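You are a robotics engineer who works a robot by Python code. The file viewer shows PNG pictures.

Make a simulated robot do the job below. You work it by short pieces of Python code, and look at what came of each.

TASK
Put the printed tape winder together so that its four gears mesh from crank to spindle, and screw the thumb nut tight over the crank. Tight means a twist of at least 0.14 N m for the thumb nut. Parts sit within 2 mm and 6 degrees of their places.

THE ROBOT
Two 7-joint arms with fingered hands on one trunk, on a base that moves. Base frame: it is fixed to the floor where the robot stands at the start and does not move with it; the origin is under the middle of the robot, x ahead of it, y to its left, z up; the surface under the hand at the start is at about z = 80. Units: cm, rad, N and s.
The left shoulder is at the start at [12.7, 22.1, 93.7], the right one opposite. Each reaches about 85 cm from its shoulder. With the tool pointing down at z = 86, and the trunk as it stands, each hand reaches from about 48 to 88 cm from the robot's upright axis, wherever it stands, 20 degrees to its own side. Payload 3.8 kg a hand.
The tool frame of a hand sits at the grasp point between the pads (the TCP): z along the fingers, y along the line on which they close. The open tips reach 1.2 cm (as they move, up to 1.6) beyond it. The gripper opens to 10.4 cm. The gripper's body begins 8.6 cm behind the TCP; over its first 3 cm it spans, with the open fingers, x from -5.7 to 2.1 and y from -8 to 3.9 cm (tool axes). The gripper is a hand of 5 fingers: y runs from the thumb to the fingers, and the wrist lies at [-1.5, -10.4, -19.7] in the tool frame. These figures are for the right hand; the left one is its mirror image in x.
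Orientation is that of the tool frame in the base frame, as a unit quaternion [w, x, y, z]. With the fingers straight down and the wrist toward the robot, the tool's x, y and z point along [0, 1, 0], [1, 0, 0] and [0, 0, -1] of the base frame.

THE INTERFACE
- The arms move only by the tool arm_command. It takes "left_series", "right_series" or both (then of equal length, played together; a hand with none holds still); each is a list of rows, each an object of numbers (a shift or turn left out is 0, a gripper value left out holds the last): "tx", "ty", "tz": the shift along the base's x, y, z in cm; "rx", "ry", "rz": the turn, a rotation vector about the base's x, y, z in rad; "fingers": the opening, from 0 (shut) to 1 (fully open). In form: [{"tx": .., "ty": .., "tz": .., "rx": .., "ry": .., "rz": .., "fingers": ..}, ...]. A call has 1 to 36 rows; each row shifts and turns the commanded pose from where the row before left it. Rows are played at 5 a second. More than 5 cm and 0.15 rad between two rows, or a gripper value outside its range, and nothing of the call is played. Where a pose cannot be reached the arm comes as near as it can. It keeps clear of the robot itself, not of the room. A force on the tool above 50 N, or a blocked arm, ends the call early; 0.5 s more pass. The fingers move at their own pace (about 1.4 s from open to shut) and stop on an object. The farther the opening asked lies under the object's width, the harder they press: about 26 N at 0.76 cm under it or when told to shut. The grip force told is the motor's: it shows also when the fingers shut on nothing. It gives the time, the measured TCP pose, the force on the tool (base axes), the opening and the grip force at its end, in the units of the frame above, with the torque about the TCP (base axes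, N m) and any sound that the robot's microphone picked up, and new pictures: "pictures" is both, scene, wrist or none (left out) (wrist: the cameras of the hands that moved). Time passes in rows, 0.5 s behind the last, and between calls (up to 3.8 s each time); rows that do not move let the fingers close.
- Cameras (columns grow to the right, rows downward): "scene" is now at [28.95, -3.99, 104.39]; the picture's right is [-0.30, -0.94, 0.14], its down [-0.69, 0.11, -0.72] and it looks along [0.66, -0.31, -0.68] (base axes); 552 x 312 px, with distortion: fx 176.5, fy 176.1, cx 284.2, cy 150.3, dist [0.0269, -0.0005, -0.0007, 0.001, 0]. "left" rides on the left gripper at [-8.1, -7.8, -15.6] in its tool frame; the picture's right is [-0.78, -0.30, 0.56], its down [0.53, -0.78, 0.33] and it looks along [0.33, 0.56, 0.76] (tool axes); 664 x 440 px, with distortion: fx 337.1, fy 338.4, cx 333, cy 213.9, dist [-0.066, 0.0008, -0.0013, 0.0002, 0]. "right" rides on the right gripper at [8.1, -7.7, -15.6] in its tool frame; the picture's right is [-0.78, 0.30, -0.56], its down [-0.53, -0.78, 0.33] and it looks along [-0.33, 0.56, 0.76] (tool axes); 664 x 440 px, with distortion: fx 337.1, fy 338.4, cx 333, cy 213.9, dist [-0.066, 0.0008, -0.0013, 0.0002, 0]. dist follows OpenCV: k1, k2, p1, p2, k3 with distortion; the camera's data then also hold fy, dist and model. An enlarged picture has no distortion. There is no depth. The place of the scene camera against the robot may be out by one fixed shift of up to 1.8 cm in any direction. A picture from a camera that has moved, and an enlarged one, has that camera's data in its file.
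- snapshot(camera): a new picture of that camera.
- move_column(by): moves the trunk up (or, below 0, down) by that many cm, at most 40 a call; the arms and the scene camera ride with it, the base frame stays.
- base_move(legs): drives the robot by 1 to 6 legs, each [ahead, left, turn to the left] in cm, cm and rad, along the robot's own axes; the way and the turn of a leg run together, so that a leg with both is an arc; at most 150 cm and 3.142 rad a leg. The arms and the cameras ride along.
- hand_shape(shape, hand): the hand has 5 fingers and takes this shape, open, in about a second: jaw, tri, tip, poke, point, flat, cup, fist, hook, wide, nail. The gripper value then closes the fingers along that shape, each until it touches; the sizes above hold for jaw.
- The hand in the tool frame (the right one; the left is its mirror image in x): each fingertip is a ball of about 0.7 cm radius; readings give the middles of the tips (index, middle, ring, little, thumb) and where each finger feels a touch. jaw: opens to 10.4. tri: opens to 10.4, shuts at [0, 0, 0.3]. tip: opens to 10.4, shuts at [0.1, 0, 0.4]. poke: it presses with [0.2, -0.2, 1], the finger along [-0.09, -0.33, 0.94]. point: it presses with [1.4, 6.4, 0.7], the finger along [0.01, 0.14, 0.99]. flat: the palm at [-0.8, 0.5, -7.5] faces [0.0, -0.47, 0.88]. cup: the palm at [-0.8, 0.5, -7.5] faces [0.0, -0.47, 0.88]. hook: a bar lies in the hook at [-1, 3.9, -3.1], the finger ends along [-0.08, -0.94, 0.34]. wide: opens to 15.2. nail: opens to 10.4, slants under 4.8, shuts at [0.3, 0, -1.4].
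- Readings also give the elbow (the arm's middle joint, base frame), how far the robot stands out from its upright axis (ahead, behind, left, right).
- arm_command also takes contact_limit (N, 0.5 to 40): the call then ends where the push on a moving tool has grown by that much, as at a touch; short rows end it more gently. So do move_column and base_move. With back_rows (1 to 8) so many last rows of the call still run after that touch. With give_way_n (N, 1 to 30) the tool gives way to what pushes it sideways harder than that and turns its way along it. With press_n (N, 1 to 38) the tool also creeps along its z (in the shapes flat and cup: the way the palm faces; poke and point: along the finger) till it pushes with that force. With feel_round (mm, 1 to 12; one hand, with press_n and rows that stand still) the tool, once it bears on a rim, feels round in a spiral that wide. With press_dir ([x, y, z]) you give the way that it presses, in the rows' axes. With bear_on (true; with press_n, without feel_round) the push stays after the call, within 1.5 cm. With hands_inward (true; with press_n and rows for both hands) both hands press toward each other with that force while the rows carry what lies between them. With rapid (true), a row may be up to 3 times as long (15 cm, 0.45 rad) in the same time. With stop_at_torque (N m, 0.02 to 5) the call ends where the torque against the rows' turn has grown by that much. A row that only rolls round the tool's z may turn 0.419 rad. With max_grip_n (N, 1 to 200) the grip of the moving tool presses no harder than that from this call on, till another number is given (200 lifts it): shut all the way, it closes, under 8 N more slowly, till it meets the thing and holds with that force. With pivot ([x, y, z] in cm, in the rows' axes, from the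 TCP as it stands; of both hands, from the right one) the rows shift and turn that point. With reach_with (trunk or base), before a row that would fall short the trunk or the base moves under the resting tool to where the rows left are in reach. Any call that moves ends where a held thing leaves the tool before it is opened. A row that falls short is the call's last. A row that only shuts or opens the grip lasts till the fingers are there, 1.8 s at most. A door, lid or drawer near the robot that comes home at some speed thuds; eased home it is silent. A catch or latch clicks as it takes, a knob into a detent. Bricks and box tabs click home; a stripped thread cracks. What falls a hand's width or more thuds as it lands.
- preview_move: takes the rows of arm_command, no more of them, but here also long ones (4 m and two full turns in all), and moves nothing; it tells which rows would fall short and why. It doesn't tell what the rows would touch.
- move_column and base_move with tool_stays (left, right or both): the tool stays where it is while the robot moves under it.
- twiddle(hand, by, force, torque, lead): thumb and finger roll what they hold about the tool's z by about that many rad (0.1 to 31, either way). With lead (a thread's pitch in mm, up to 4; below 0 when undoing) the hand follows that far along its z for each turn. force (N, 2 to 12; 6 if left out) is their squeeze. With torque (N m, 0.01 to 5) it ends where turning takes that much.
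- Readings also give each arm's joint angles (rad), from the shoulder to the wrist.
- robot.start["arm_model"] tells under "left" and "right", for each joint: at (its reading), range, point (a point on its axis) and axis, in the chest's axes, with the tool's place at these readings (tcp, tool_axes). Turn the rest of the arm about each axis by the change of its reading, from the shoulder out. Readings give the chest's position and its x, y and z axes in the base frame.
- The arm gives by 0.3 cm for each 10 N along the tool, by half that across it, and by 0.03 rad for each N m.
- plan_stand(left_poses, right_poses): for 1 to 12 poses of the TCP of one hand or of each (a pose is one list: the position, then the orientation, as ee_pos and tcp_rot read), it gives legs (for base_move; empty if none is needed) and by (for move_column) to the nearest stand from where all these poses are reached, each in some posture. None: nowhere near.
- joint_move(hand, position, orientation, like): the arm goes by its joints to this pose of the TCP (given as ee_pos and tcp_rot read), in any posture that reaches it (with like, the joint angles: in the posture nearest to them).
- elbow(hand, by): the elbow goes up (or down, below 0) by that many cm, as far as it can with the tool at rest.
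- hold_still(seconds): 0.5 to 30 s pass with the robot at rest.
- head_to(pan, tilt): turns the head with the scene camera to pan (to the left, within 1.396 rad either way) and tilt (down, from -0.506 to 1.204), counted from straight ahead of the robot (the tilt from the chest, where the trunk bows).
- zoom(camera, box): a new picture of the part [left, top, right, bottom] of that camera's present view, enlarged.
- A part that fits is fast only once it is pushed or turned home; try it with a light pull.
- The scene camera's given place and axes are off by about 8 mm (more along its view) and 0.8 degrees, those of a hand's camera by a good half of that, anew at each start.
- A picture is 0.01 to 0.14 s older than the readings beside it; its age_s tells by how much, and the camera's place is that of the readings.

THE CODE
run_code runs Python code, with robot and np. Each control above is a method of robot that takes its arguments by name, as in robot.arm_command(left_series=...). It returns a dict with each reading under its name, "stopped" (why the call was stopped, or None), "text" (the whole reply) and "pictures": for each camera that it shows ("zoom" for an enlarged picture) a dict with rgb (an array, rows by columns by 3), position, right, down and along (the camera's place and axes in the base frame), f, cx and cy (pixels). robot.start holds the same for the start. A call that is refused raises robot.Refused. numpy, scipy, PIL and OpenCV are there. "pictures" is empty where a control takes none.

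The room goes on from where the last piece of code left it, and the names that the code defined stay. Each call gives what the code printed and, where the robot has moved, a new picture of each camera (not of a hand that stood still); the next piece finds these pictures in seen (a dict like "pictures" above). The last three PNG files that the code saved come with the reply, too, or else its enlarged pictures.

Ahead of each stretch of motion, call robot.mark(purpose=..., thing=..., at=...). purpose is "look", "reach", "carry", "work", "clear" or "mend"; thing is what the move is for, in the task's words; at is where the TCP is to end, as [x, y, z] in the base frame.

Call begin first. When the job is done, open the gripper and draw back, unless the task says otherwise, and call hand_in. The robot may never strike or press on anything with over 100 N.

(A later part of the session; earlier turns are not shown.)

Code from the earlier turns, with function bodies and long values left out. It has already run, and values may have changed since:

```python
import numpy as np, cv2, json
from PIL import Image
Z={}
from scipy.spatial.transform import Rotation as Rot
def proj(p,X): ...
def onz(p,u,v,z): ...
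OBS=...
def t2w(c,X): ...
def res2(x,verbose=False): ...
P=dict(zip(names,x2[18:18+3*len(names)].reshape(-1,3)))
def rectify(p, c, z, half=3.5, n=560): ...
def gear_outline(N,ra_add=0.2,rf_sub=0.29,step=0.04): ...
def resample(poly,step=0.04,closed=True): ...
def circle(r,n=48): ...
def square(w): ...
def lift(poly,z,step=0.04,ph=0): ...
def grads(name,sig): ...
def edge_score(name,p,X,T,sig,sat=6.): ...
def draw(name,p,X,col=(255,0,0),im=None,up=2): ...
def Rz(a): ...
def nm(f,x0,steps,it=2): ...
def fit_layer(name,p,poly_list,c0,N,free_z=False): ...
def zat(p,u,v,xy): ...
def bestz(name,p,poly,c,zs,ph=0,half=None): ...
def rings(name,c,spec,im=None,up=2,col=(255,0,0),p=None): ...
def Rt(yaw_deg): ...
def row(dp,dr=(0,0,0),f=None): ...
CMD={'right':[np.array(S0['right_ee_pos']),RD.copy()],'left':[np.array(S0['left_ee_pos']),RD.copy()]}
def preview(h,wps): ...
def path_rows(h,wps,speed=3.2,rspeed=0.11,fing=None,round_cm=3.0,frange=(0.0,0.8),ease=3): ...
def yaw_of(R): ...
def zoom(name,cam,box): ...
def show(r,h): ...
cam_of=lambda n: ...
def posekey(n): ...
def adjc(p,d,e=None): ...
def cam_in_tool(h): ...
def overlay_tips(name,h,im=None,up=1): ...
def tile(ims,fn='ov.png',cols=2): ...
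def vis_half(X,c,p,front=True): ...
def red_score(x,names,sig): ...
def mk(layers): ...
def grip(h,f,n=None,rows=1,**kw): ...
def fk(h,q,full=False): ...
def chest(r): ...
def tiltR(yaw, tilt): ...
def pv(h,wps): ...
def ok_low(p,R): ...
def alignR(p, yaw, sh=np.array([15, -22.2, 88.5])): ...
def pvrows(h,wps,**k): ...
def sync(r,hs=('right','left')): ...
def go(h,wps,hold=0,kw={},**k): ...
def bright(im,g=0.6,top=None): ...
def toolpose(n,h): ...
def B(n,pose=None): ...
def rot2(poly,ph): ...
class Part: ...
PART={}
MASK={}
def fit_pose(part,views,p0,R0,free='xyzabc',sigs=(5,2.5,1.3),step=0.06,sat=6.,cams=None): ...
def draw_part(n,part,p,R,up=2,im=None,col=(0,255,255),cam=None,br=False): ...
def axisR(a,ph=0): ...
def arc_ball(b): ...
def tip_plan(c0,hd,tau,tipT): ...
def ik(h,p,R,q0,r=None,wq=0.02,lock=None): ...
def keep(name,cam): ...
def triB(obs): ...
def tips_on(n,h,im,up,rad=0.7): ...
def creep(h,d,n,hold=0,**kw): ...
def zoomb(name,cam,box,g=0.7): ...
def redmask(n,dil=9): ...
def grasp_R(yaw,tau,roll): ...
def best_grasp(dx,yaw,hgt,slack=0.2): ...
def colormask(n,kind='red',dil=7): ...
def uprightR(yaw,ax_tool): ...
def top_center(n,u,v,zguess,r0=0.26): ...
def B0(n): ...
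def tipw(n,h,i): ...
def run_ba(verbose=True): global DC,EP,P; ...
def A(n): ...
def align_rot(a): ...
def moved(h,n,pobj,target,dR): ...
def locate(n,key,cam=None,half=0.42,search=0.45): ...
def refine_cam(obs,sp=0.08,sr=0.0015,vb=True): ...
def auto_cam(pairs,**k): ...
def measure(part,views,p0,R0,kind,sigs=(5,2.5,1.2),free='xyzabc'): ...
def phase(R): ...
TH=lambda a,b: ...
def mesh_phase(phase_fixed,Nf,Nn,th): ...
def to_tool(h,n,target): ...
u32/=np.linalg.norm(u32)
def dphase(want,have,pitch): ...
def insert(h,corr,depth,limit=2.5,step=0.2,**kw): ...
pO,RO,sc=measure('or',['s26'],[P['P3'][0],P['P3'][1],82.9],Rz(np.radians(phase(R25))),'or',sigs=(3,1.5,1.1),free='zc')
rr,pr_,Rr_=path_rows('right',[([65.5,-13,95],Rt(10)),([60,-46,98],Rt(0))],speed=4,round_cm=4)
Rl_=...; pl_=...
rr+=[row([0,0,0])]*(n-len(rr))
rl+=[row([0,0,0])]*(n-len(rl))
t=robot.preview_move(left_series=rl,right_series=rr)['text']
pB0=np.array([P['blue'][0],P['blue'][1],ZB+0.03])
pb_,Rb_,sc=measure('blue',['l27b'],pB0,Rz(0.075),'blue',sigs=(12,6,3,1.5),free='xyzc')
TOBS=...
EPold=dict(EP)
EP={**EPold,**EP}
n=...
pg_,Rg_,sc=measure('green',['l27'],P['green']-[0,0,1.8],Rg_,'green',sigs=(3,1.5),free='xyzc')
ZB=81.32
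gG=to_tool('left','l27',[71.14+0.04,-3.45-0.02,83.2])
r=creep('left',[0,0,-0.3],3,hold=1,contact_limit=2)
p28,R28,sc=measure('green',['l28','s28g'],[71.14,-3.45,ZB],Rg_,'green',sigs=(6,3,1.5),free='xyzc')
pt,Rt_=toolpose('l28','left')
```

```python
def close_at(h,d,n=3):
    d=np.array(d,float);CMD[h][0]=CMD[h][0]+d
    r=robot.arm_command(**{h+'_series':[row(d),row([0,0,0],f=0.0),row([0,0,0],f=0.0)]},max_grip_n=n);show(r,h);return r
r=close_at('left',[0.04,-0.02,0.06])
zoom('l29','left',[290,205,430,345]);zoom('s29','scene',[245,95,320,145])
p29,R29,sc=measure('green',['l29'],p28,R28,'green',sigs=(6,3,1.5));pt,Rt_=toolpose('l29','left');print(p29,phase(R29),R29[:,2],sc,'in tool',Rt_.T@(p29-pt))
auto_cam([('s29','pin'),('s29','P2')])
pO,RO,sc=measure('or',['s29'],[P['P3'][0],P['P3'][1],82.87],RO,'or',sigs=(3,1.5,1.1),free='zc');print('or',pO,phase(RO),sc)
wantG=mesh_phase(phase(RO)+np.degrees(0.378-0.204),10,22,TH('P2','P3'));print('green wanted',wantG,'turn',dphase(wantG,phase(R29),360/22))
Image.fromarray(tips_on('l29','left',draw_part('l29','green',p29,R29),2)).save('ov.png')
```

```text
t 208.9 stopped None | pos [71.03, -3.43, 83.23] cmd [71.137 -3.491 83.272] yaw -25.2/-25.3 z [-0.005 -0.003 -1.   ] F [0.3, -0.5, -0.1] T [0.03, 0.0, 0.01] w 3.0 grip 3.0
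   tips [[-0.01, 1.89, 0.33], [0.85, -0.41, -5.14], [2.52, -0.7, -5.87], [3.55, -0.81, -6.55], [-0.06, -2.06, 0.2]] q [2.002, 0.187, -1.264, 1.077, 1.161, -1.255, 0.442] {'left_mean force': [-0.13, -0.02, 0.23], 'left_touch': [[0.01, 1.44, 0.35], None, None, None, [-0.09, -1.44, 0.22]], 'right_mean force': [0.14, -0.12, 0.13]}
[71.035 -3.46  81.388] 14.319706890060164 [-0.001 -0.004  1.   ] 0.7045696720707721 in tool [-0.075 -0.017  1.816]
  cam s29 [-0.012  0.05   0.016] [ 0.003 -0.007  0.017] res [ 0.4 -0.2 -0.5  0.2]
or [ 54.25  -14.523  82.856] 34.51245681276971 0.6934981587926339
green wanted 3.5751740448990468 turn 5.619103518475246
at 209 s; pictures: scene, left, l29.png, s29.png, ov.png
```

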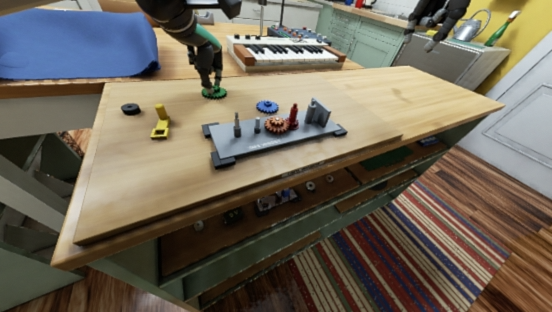

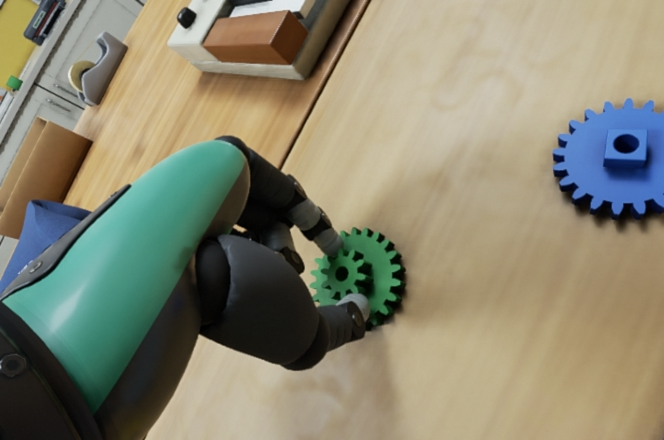

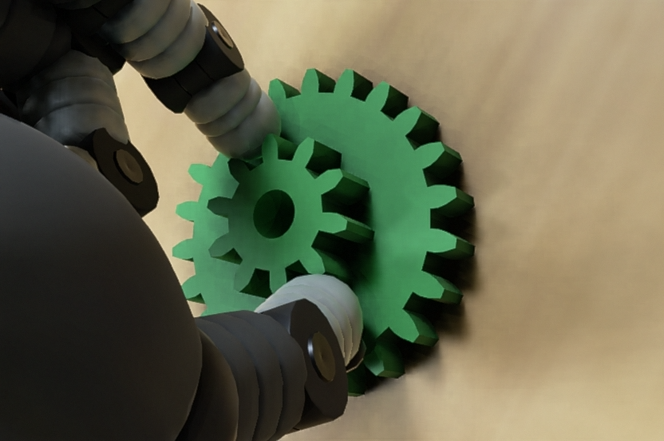

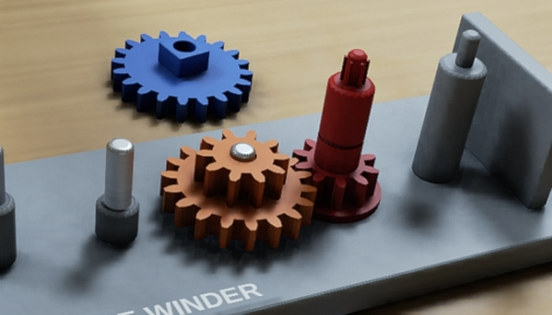

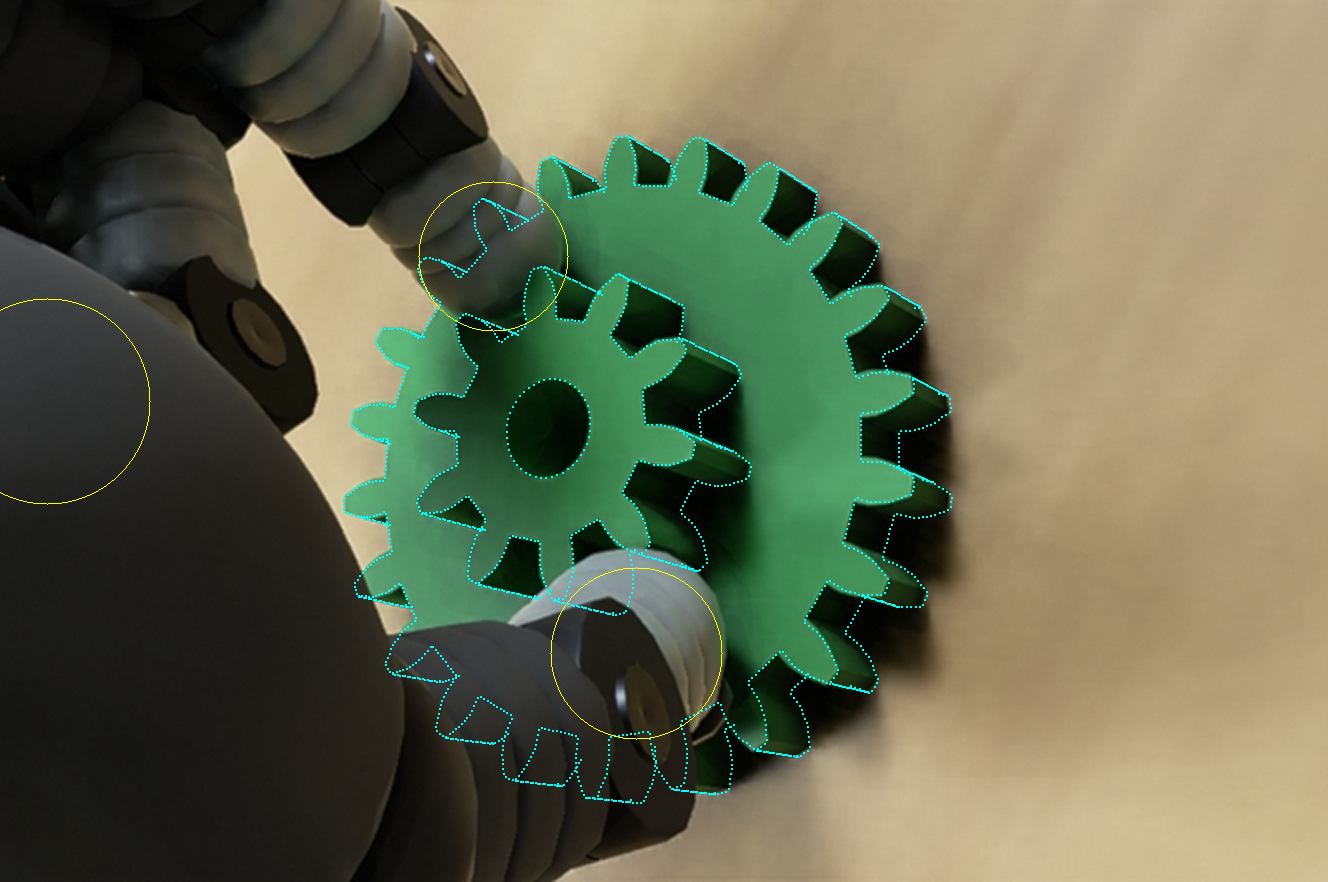

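```python
def safe_go(h,wps,**k):
    kk={a:b for a,b in k.items() if a not in ('kw','hold')};n,t=pvrows(h,wps,**kk)
    if not t.startswith('every row'): raise RuntimeError(t)
    return go(h,wps,**k)
dR=Rz(np.radians(dphase(wantG,phase(R29),360/22)))
tgt=P['P2']-0.2*u32+[0,0,0.55];ph_,Rh=moved('left','l29',p29,tgt,dR)
robot.mark(purpose='carry',thing='green gear',at=[53.5,-10.55,85.6])
p0=CMD['left'][0]
r=safe_go('left',[(p0+[0,0,4],None),([60,-9.8,91.3],Rh),([ph_[0],ph_[1]-0.1,91.3],Rh),(ph_,Rh)],round_cm=2.2,speed=2.8)
zoom('l30','left',[290,205,430,345]);zoom('s30','scene',[225,90,325,145]);zoom('l30p','left',[380,200,580,380])
auto_cam([('s30','pin'),('s30','P3')])
```

```text
t 211.7 stopped None | pos [53.42, -10.75, 88.12] cmd [ 53.629 -10.767  88.245] yaw -19.6/-19.7 z [-0.002  0.003 -1.   ] F [-0.2, 0.0, 0.2] T [0.0, 0.0, 0.01] w 2.48 grip 3.1
   tips [[-0.13, 1.85, 0.42], [0.94, -0.34, -5.32], [2.53, -0.6, -5.99], [3.73, -0.68, -6.63], [-0.1, -1.84, 0.32]] q [2.105, 0.195, -1.26, 1.672, 1.126, -1.602, 1.068] {'left_touch': [[-0.16, 1.35, 0.43], None, None, None, [-0.16, -1.34, 0.43]]}
  no match s30 P3 0.43
  cam s30 [ 0.007  0.011 -0.   ] [ 0.004 -0.002  0.009] res [-0.1 -0. ]
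at 212 s; pictures: scene, left, l30.png, s30.png, l30p.png
```

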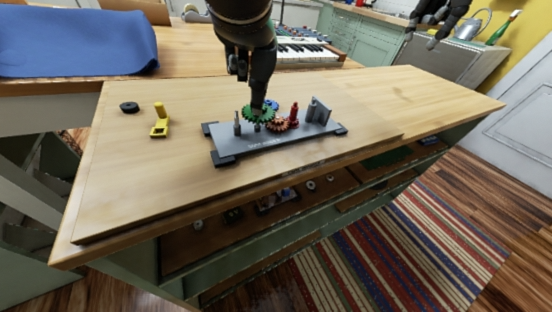

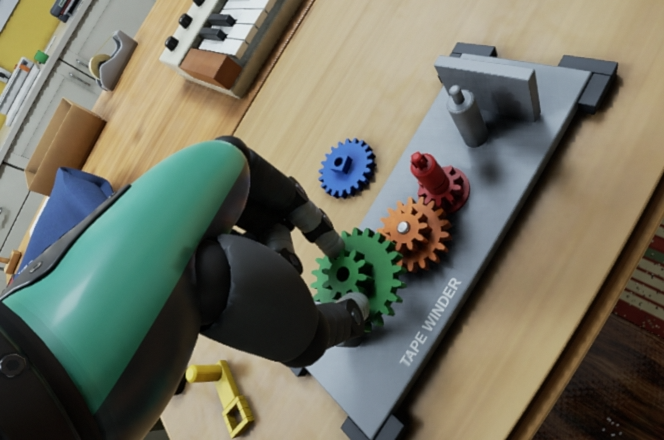

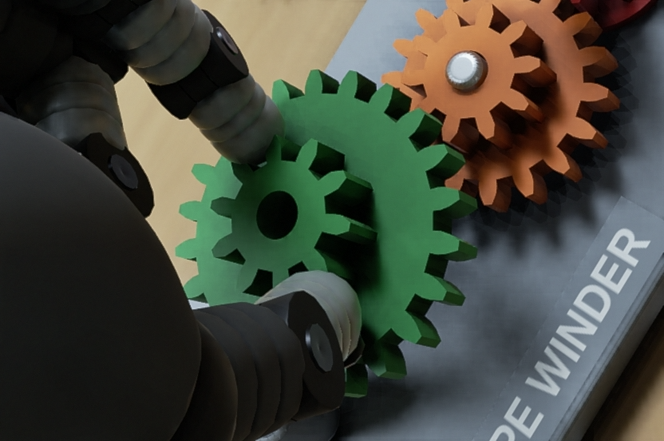

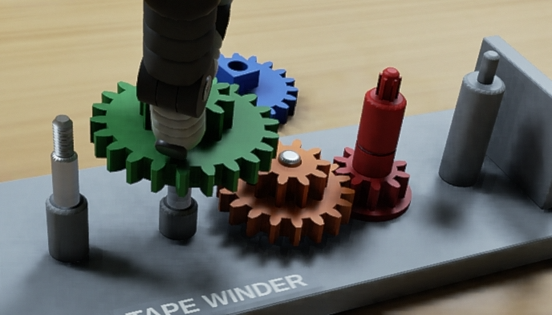

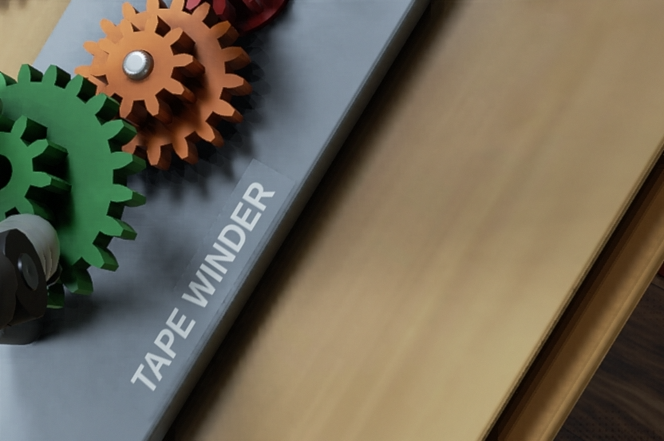

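```python
zoom('l30q','left',[410,35,630,180])
im=cv2.resize(Z['l30q']['rgb'],None,fx=2,fy=2,interpolation=cv2.INTER_CUBIC)
for k in ('pin','I','J','K','L','M','N','O'):
    uv=proj(B('l30q'),P[k])[0];print(k,uv,end=' ');cv2.drawMarker(im,(int(uv[0]*2+.5),int(uv[1]*2+.5)),(255,0,0),0,9,1)
Image.fromarray(im).save('ov.png')
print(proj(B('l30'),P['P3']),proj(A('s30'),np.array([P['P1'],P['P3'],P['pin']])))
refine_cam([('s30','P1',62,119),('s30','P3',289,156),('s30','pin',*locate('s30','pin',B('s30'))[0])])
refine_cam([('l30','P3',461,69)])
p30,R30,sc=measure('green',['l30','s30'],tgt,dR@R29,'green',sigs=(8,4,2,1.3));print(p30-P['P2'],phase(R30)%(360/22),R30[:,2],sc)
pO,RO,sc=measure('or',['l30','s30'],[P['P3'][0],P['P3'][1],82.87],RO,'or',sigs=(3,1.5),free='xyzc');print('or',pO-P['P3'],phase(RO),sc)
tile([draw_part('l30','green',p30,R30,cam=A('l30'))[50:850,300:1100],draw_part('s30','green',p30,R30,cam=A('s30'),up=3)[100:900,100:1000]],'ov2.png')
```

```text
pin [121.998 189.31 ] I [ 67.654 120.544] J [83.428 92.8  ] K [333.755 158.306] L [353.594 124.217] M [620.893  90.704] N [449.553  77.668] O [539.67  223.742] [[459.586  71.97 ]] [[ 62.461 117.37 ]
 [288.774 155.318]
 [490.87   54.884]]
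  cam s30 [0.035 0.001 0.01 ] [ 0.031 -0.011 -0.006] res [ 0.3 -0.7 -0.3  0.  -0.1  0.5]
  cam l30 [-0.013  0.053 -0.005] [0.016 0.006 0.009] res [-0.1  0.1]
[-0.082 -0.13   0.418] 3.03675122727547 [-0.006 -0.009  1.   ] 0.7133873515057785
or [-0.033 -0.047 -1.968] 34.02611979708854 0.6803243718435731
at 212 s; pictures: l30q.png, ov.png, ov2.png
```

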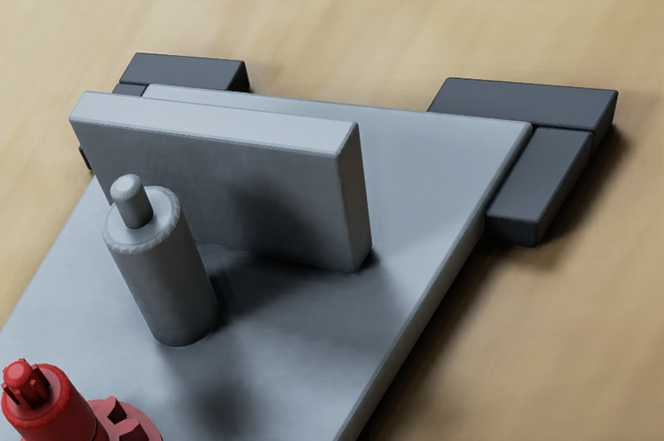

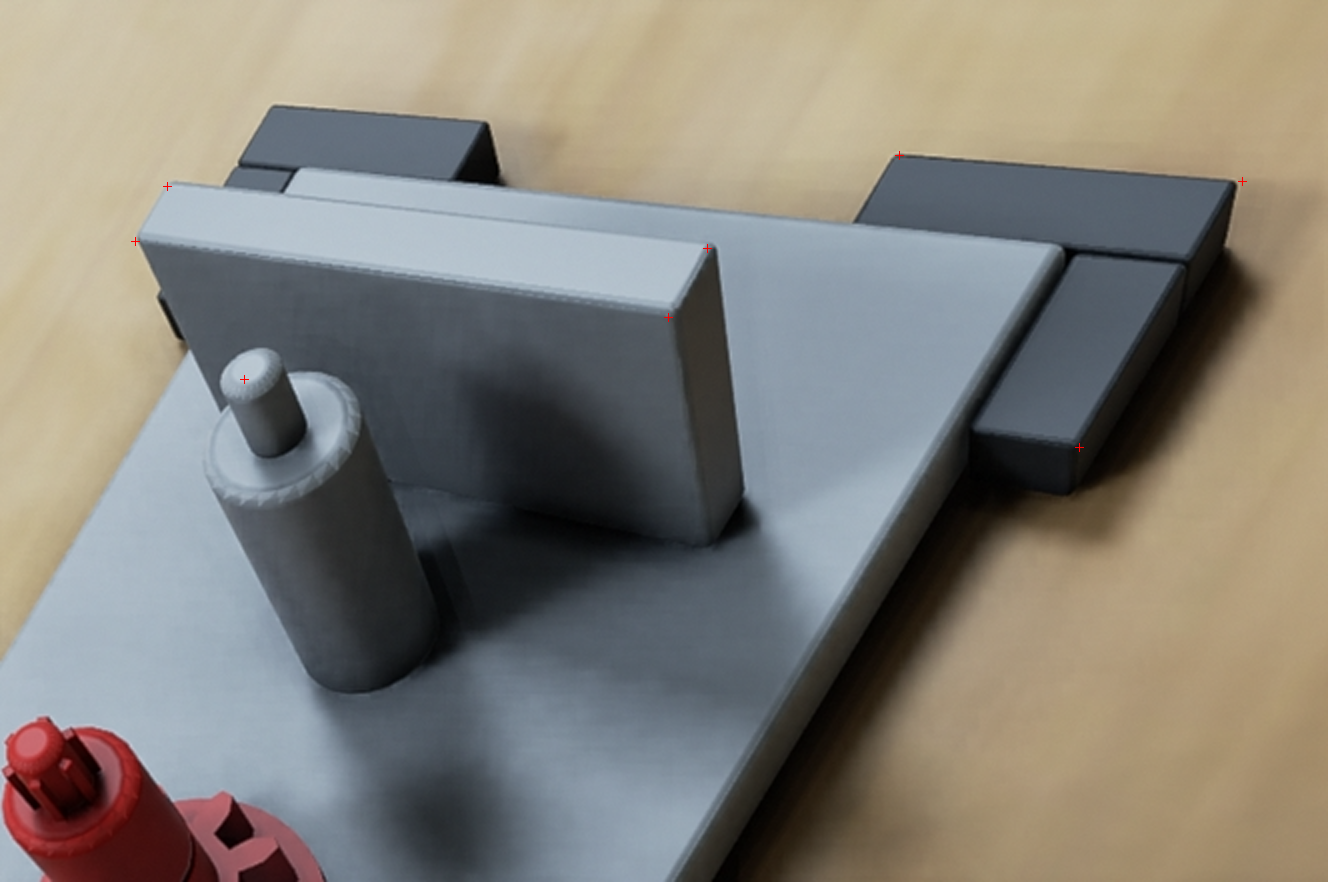

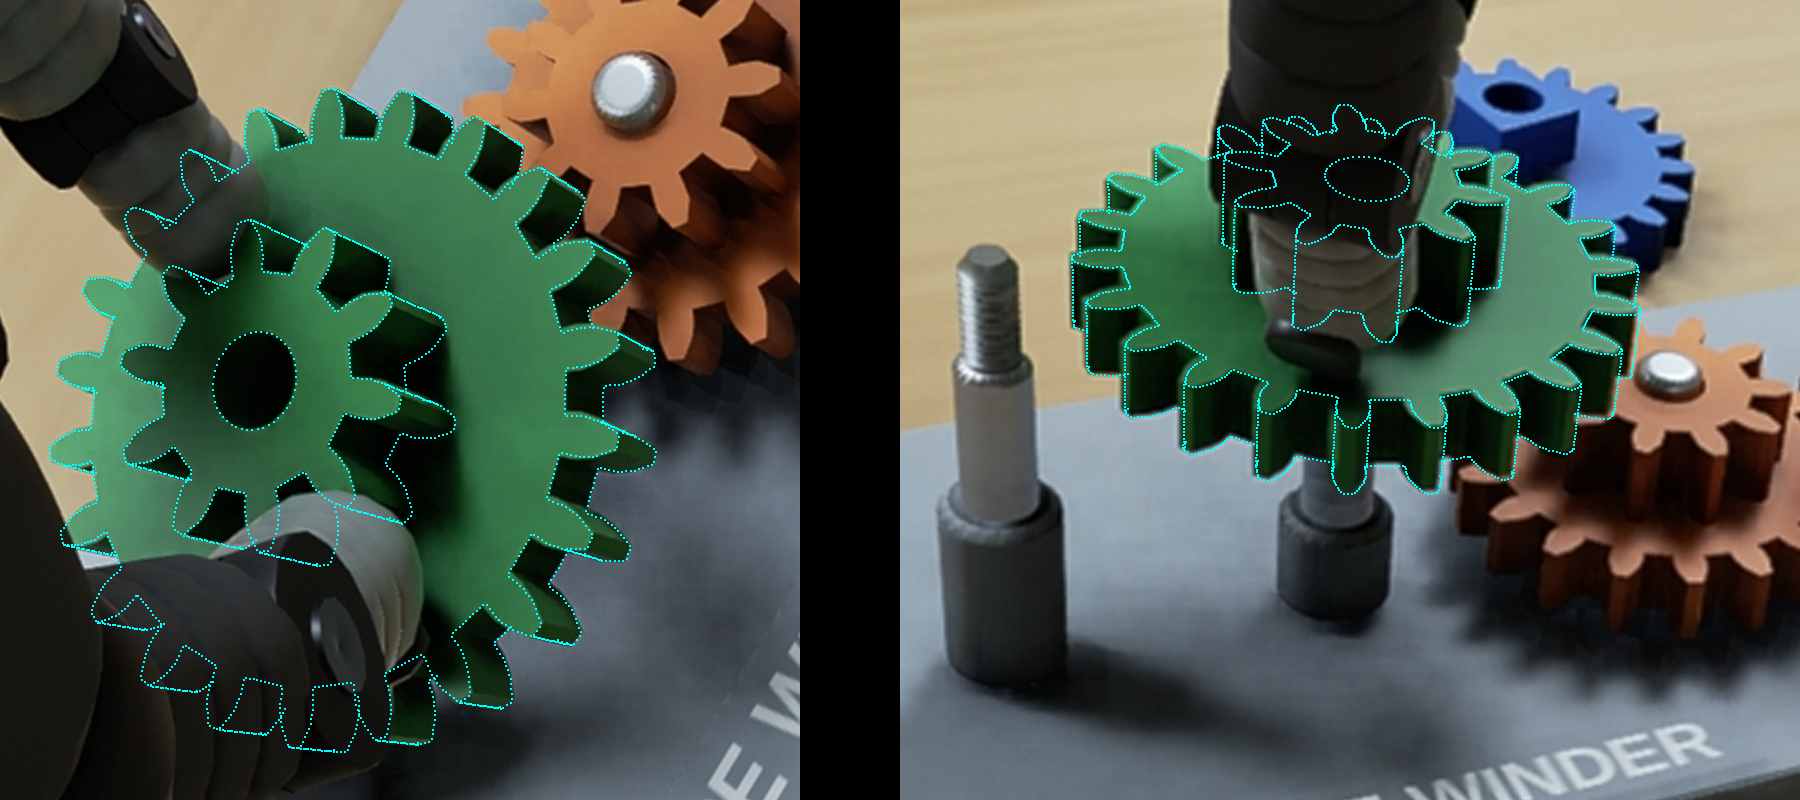

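```python
BIAS=np.array([-0.04,-0.025,0])
def insert2(h,n,pobj,target_xy,dR,gap,depth,limit=2.5,step=0.2):
    p_,R_=moved(h,n,pobj,[target_xy[0],target_xy[1],pobj[2]],dR);d=p_-CMD[h][0];rv=Rot.from_matrix(dR).as_rotvec();g=max(0.0,gap-0.2)
    k=int(np.ceil((depth-g-0.05)/step))
    rows=[row(d*0.6-[0,0,g/2],rv*0.6),row(d*0.4-[0,0,g/2],rv*0.4),row([0,0,-0.05])]+[row([0,0,-(depth-g-0.05)/k])]*k
    r=robot.arm_command(**{h+'_series':rows},contact_limit=limit)
    if r['stopped']: sync(r,(h,))
    else: CMD[h]=[p_-[0,0,depth],R_]
    show(r,h);return r
r=insert2('left','l30',p30,P['P2']+BIAS,Rz(np.radians(0.65))@align_rot(R30[:,2]),0.42,2.48)
zoom('l31','left',[290,185,450,345]);zoom('s31','scene',[225,95,325,150])
auto_cam([('s31','pin')])
dz=toolpose('l31','left')[0][2]-toolpose('l30','left')[0][2]
p31,R31,sc=measure('green',['l31','s31'],np.r_[(P['P2']+BIAS)[:2],p30[2]+dz],Rz(np.radians(phase(R30)+.65)),'green',sigs=(8,4,2,1.3));print(p31,p31-P['P2'],phase(R31)%(360/22),R31[:,2],sc)
```

```text
t 215.1 stopped None | pos [53.62, -10.68, 85.63] cmd [ 53.683 -10.643  85.765] yaw -19.1/-19.0 z [-0.007 -0.005 -1.   ] F [-1.8, -0.1, -0.2] T [0.01, -0.01, 0.0] w 2.49 grip 2.9
   tips [[0.04, 1.76, 0.42], [0.94, -0.34, -5.32], [2.53, -0.6, -5.99], [3.73, -0.68, -6.63], [-0.07, -2.0, 0.29]] q [2.077, 0.215, -1.299, 1.698, 1.103, -1.562, 1.098] {'left_touch': [[0.09, 1.3, 0.39], None, None, None, [-0.14, -1.5, 0.4]]}
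  cam s31 [-0.003  0.    -0.005] [ 0.002  0.004 -0.001] res [-0.  0.]
[ 53.631 -10.694  83.695] [ 0.135 -0.15  -2.116] 5.281405320900678 [-0.005 -0.005  1.   ] 0.5888651815710255
at 215 s; pictures: scene, left, l31.png, s31.png
```

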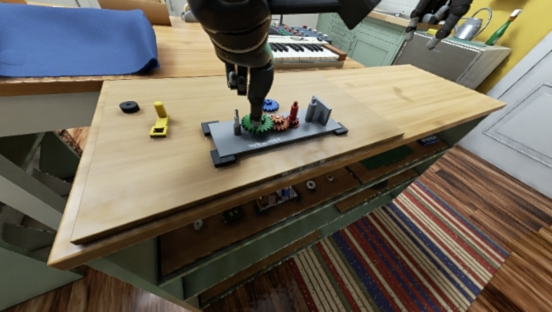

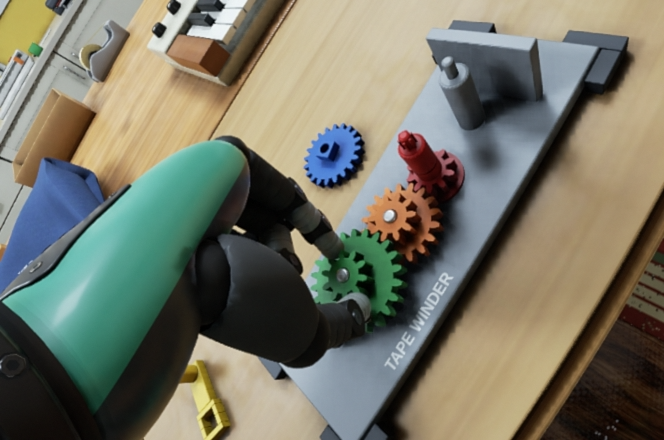

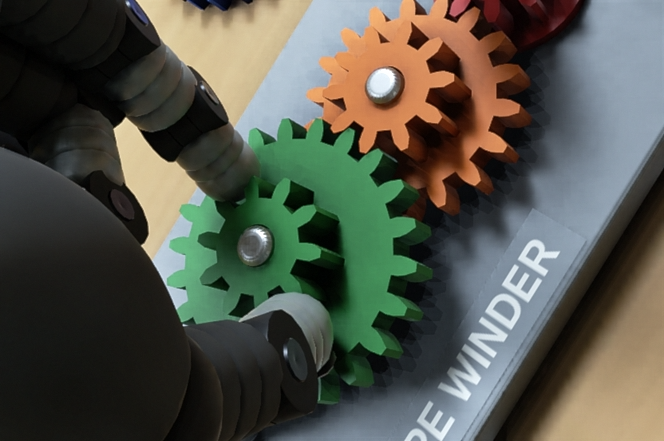

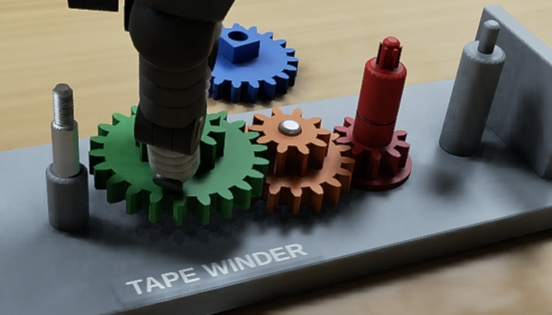

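```python
zoom('s31c','scene',[110,92,185,145]);zoom('l31c','left',[160,345,270,440])
im=Z['r26']['rgb']
Image.fromarray(cv2.resize(seen['scene']['rgb'][90:150,110:190],None,fx=8,fy=8,interpolation=cv2.INTER_CUBIC)).save('ov.png')
```

```text
at 215 s; pictures: s31c.png, l31c.png, ov.png
```

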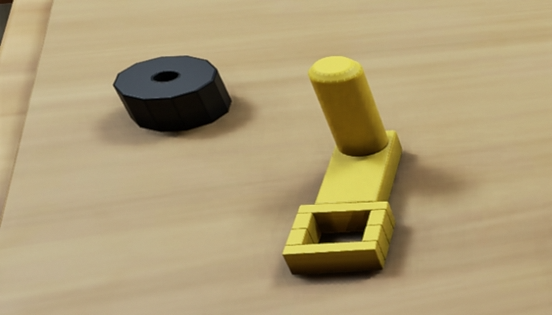

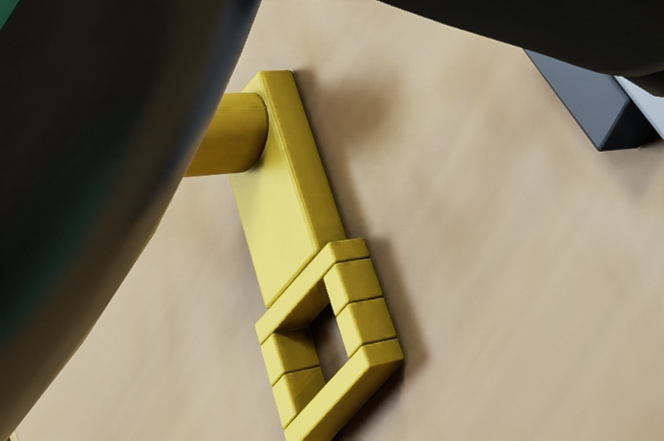

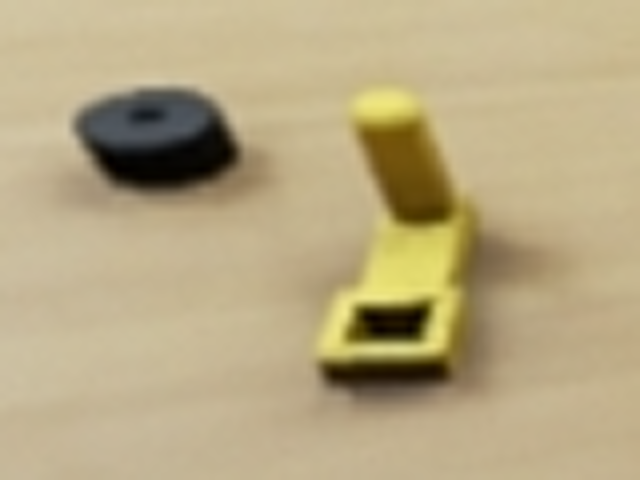

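```python
refine_cam([('l31','P3',384,83),('l31','P2',254,243)])
p31,R31,sc=measure('green',['l31','s31'],np.r_[(P['P2']+BIAS)[:2],83.8],Rz(np.radians(phase(R30)+.65)),'green',sigs=(6,3,1.3));print(p31,p31-P['P2'],phase(R31)%(360/22),R31[:,2],sc)
cam=A('l_crank');zt=ZB+0.8
pts={'c1':(332,407),'c2':(466,352),'c3':(387,226),'c4':(265,285),'i1':(345,372),'i2':(424,337),'i3':(379,256),'i4':(299,296),'a1':(283,272),'a2':(369,231),'a3':(260,45)}
W_={k:onz(cam,*v,zt) for k,v in pts.items()};cc=np.mean([W_[k] for k in ('c1','c2','c3','c4')],0)
ang=np.arctan2(*((W_['c3']+W_['c4']-W_['c1']-W_['c2'])[1::-1]));print(cc,np.degrees(ang))
for k in W_: print(k,Rz(-ang)@(W_[k]-cc))
print('handle',Rz(-ang)@(P['hand']-cc))
def rect(x0,x1,w): return np.array([[x1,w/2],[x0,w/2],[x0,-w/2],[x1,-w/2]])
def crank_part(wo=2.26,wi=1.46,za=0.0,L=4.9,wa=1.6,hx=4.25,hr=0.62,hz=3.5):
    a,b=wo/2,wi/2
    return Part([(rect(b,a,wo),0,0.8,0),(rect(-a,-b,wo),0,0.8,0),(rect(-b,b,a-b)+[0,(a+b)/2],0,0.8,0),(rect(-b,b,a-b)-[0,(a+b)/2],0,0.8,0),(rect(a,L,wa),za,0.8,0),(circle(hr)+[hx,0],0.8,hz,1)])
PART['crank']=crank_part()
for n in ('l_crank','s_crank','l31c','s31c'): MASK[n]=colormask(n,'yellow')
pC,RC,sc=fit_pose('crank',['l_crank','s_crank','s31c'],cc-[0,0,.8],Rz(ang),free='xyzc',sigs=(4,2,1.3),cams={n:A(n) for n in ('l_crank','s_crank','s31c')});print(pC,phase(RC),sc)
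pC2,RC2,sc=fit_pose('crank',['l31c'],pC,RC,free='xy',sigs=(8,4,2),cams={'l31c':A('l31c')});print(pC2,sc)
tile([draw_part('l_crank','crank',pC,RC,cam=A('l_crank'))[:, 250:1050],draw_part('l31c','crank',pC2,RC2,cam=A('l31c'))[:,250:1050]])
cn=A('z3');print('nut',P['nut'],[np.round(np.linalg.norm((onz(cn,u,v,P['nut'][2])-P['nut'])[:2]),3) for u,v in ((117,124),(140,123),(159,135),(168,155),(166,178),(154,199),(135,208),(113,207),(95,195),(87,176),(89,153),(99,134),(126.5,177),(138,165))])
```

```text
cam l31 [0.004 0.225 0.05 ] [ 0.014 -0.016  0.034] res [-0.7 -1.   0.3  1.4]
[ 53.534 -10.529  83.862] [ 0.037  0.015 -1.95 ] 5.48192989939016 [-0.003  0.003  1.   ] 0.6609068856887154
[55.966  5.844 82.12 ] -0.3726242756745182
c1 [-1.084  1.155  0.   ]
c2 [-1.211 -1.155  0.   ]
c3 [ 1.125 -1.129  0.   ]
c4 [1.17  1.129 0.   ]
i1 [-0.677  0.684  0.   ]
i2 [-0.724 -0.709  0.   ]
i3 [ 0.747 -0.762  0.   ]
i4 [0.751 0.72  0.   ]
a1 [1.227 0.753 0.   ]
a2 [ 1.186 -0.834  0.   ]
a3 [ 4.946 -0.888  0.   ]
handle [ 4.243 -0.082  2.76 ]
[55.986  5.893 81.282] -1.6405333269292794 0.6778280926730643
[55.694  6.035 81.282] 0.6480881821124554
nut [63.916 11.626 82.565] [np.float64(1.349), np.float64(1.342), np.float64(1.338), np.float64(1.339), np.float64(1.348), np.float64(1.401), np.float64(1.351), np.float64(1.318), np.float64(1.322), np.float64(1.315), np.float64(1.328), np.float64(1.392), np.float64(0.364), np.float64(0.375)]
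at 215 s; pictures: ov.png
```

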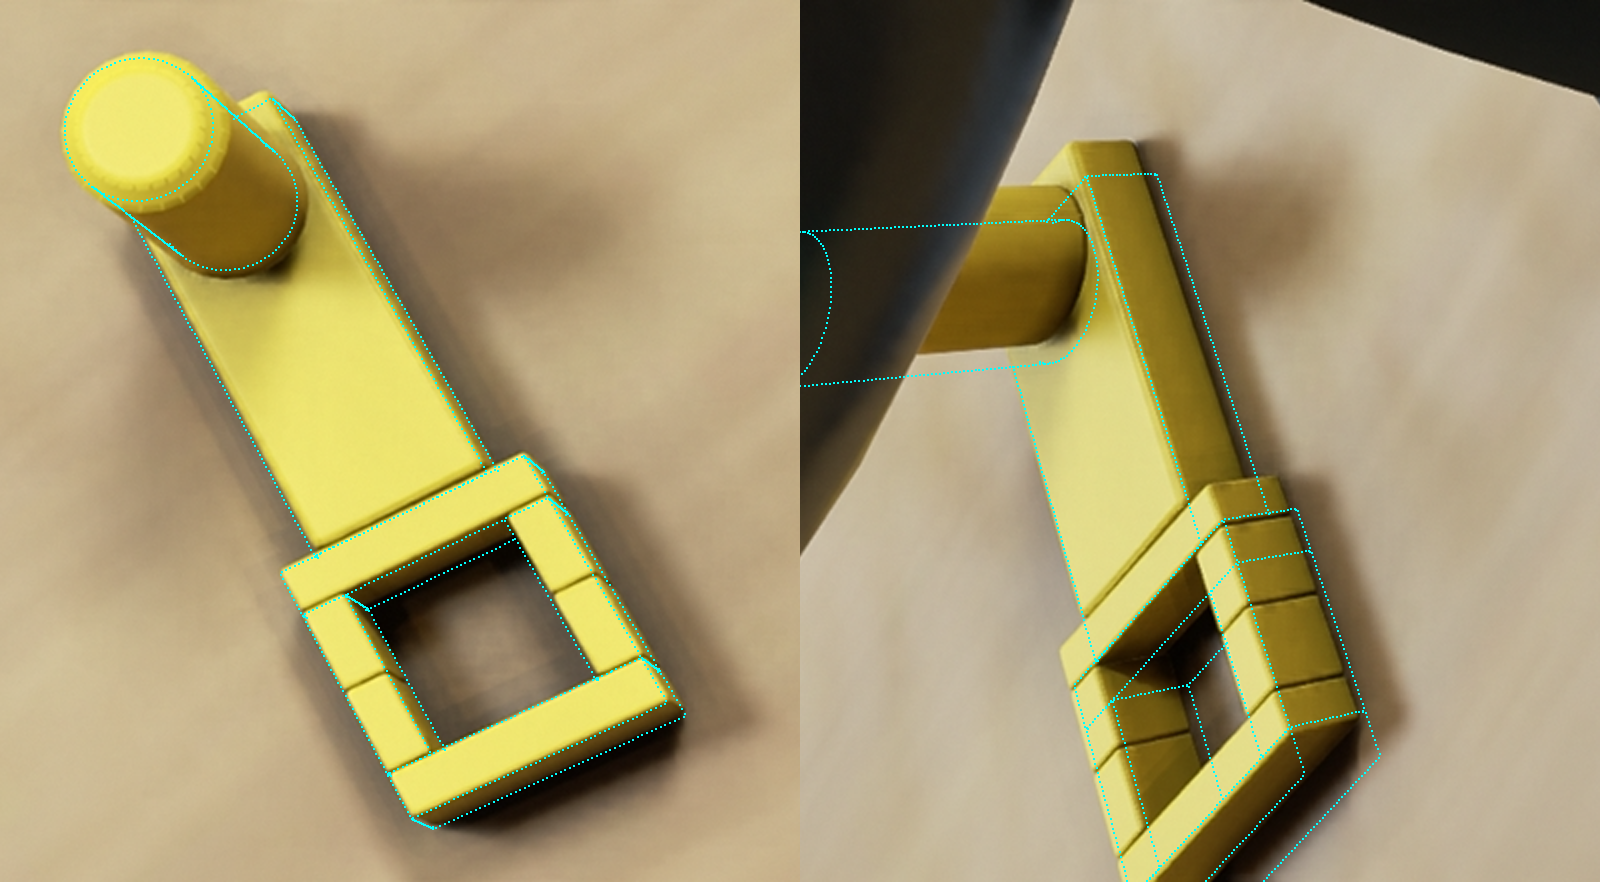

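```python
robot.mark(purpose='clear',thing='green gear',at=[53.5,-10.55,90])
r=grip('left',0.37)
p0=CMD['left'][0].copy()
robot.mark(purpose='reach',thing='blue gear',at=[63.75,-15.15,82.45])
r=safe_go('left',[(p0+[0,0,4.6],None),([62.5,-14.6,90],Rt(-38)),([63.8,-15.15,85.3],Rt(-40.65))],round_cm=2.2,speed=2.8,fing=0.61,frange=(0.45,1))
zoom('l32','left',[295,200,445,350]);zoom('s32','scene',[225,85,325,150])
auto_cam([('s32','pin')])
pB,RB,sc=measure('blue',['l32'],[63.75,-15.15,ZB],Rz(0.075),'blue',sigs=(8,4,2,1.4),free='xyc');pt,Rt_=toolpose('l32','left');print('blue',pB,phase(RB),sc,'tool',pt)
print('free z',measure('blue',['l32'],pB,RB,'blue',sigs=(2,1.4),free='xyzc')[0])
pG,RG,sc=measure('green',['s32'],np.r_[(P['P2'])[:2],83.85],Rz(np.radians(phase(R31))),'green',sigs=(3,1.5,1.1),free='zc');print('green',pG,phase(RG),sc)
wantB=mesh_phase(phase(RG)+np.degrees(0.5-0.243),10,20,TH('P1','P2'));print('blue wanted',wantB,'turn',(wantB-phase(RB))%18)
tile([draw_part('s32','green',pG,RG,cam=A('s32')),tips_on('l32','left',draw_part('l32','blue',pB,RB,up=1),1)],cols=1)
```

```text
t 216.6 stopped None | pos [53.65, -10.7, 85.63] cmd [ 53.683 -10.643  85.765] yaw -19.1/-19.0 z [-0.007 -0.005 -1.   ] F [0.6, -0.6, -0.5] T [0.05, 0.01, -0.04] w 3.88 grip 0.0
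   tips [[0.11, 2.58, 0.38], [0.87, -0.37, -4.74], [2.52, -0.71, -5.64], [3.67, -0.82, -6.21], [0.09, -2.7, 0.29]] q [2.077, 0.215, -1.299, 1.698, 1.101, -1.562, 1.098] {'left_mean force': [-0.48, 0.04, 0.18], 'right_mean force': [0.14, -0.06, 0.08]}
t 218.8 stopped None | pos [63.56, -15.06, 85.25] cmd [ 63.8  -15.15  85.3 ] yaw -40.6/-40.7 z [-0.005  0.006 -1.   ] F [0.1, 0.3, -0.4] T [-0.03, 0.0, 0.03] w 6.15 grip 0.1
   tips [[0.0, 3.93, 0.39], [0.87, -0.37, -4.74], [2.48, -0.79, -5.52], [3.57, -0.8, -6.2], [0.04, -3.9, 0.32]] q [2.028, -0.009, -1.239, 1.096, 1.208, -1.285, 0.377] {}
  cam s32 [ 0.001  0.012 -0.011] [0.008 0.006 0.007] res [-0.1  0.1]
blue [ 63.81  -15.132  81.32 ] 4.554690967391837 0.7052791747253645 tool [ 63.617 -15.134  85.256]
free z [ 63.692 -15.147  81.537]
green [ 53.496 -10.545  83.831] 21.361088945088753 0.7075373083565779
blue wanted 16.06890403991254 turn 11.514213072520702
at 219 s; pictures: scene, left, l32.png, s32.png, ov.png
```

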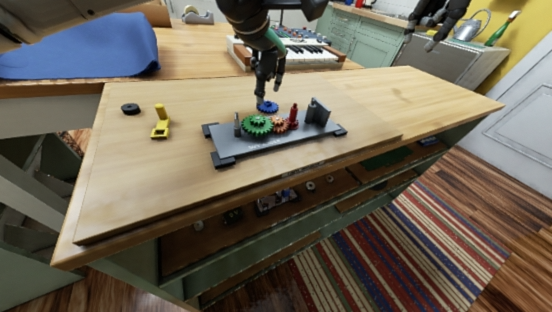

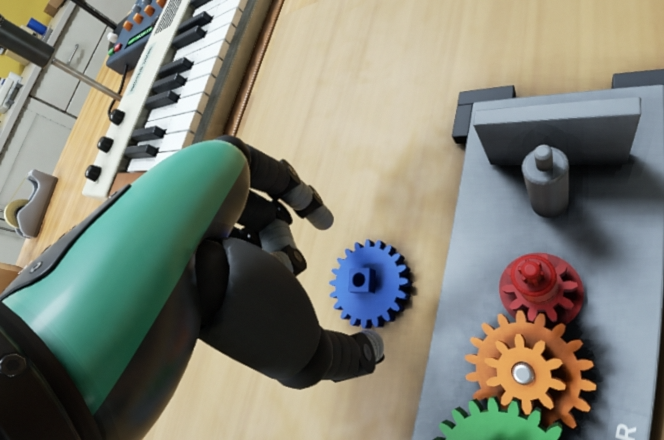

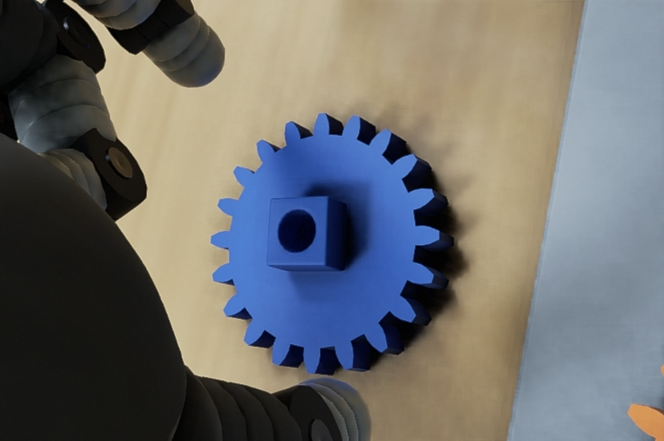

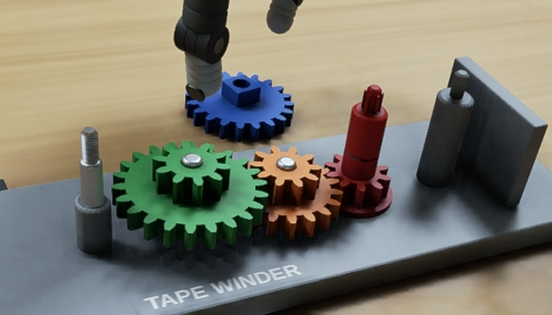

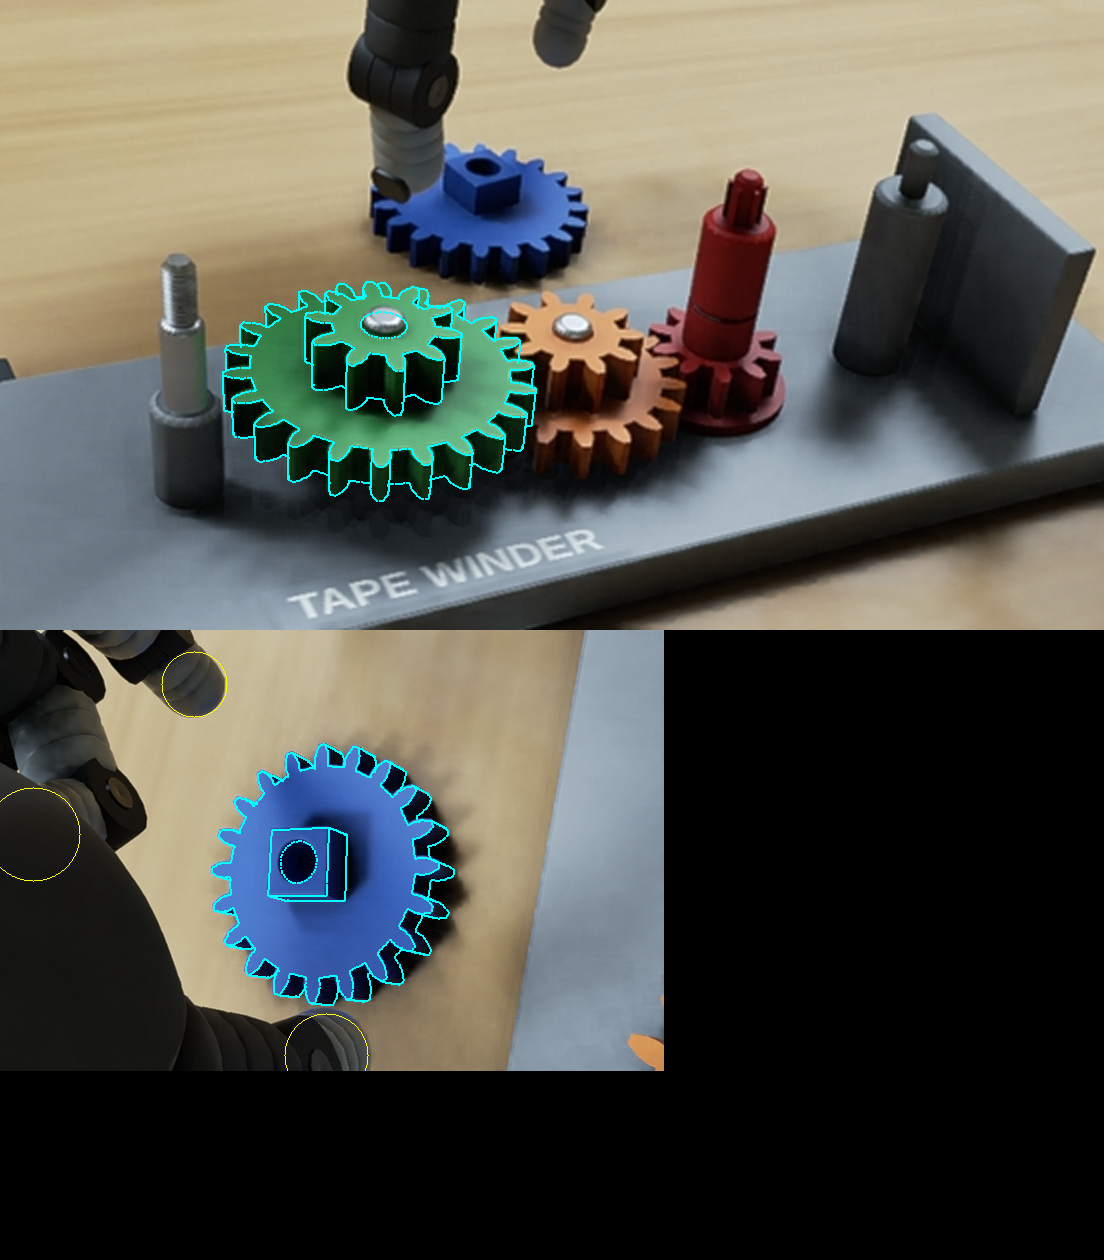

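```python
gB=to_tool('left','l32',[63.76+0.03,-15.14-0.03,82.42]);RgB=tiltR(-40.5,-0.9)
r=go('left',[(gB+[0,0,0.35],RgB)],speed=1.2)
r=creep('left',[0,0,-0.5],5,hold=1,contact_limit=1.5)
zoom('l33','left',[275,195,435,355]);zoom('s33','scene',[235,80,305,125])
p33,R33,sc=measure('blue',['l33'],[63.76,-15.14,ZB],RB,'blue',sigs=(8,4,1.5),free='xyzc');pt,Rt_=toolpose('l33','left');print(p33,phase(R33),sc,'in tool',Rt_.T@(p33-pt))
p33,R33,sc=measure('blue',['l33','s33'],p33,R33,'blue',sigs=(4,1.5),free='xyzc');print(p33,phase(R33),sc,'in tool',Rt_.T@(p33-pt))
tile([tips_on('l33','left',draw_part('l33','blue',p33,R33),2)[:, 250:1100],tips_on('s33','left',draw_part('s33','blue',p33,R33),2)[:,200:900]])
```

```text
t 220.1 stopped None | pos [64.11, -15.1, 82.85] cmd [ 63.973 -15.186  82.814] yaw -40.5/-40.5 z [ 0.007 -0.006 -1.   ] F [1.2, 0.2, -0.3] T [0.01, 0.03, -0.01] w 6.15 grip 0.1
   tips [[0.0, 3.93, 0.39], [0.87, -0.37, -4.74], [2.48, -0.79, -5.52], [3.57, -0.8, -6.2], [0.04, -3.9, 0.32]] q [2.0, 0.024, -1.285, 1.138, 1.197, -1.22, 0.401] {}
t 221.8 stopped stopped in row 6 (left hand): the force on the tool changed by as much as was asked; the commanded pose now lies on the row's line, as far along as the tool got | pos [64.15, -15.02, 82.49] cmd [ 64.15 -15.02  82.49] yaw -40.5/-40.5 z [ 0.007 -0.006 -1.   ] F [-0.3, 1.3, 0.2] T [0.01, -0.01, -0.01] w 6.12 grip 0.0
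   tips [[0.0, 3.93, 0.39], [0.87, -0.37, -4.74], [2.48, -0.79, -5.52], [3.57, -0.8, -6.2], [-0.03, -4.03, 0.31]] q [1.993, 0.023, -1.286, 1.134, 1.192, -1.215, 0.401] {}
[ 63.716 -15.122  81.413] 4.587533188996523 0.6997040403787914 in tool [-0.311 -0.283  1.   ]
[ 63.764 -15.121  81.322] 4.553244656628627 0.676272369821779 in tool [-0.279 -0.247  1.092]
at 222 s; pictures: scene, left, l33.png, s33.png, ov.png
```

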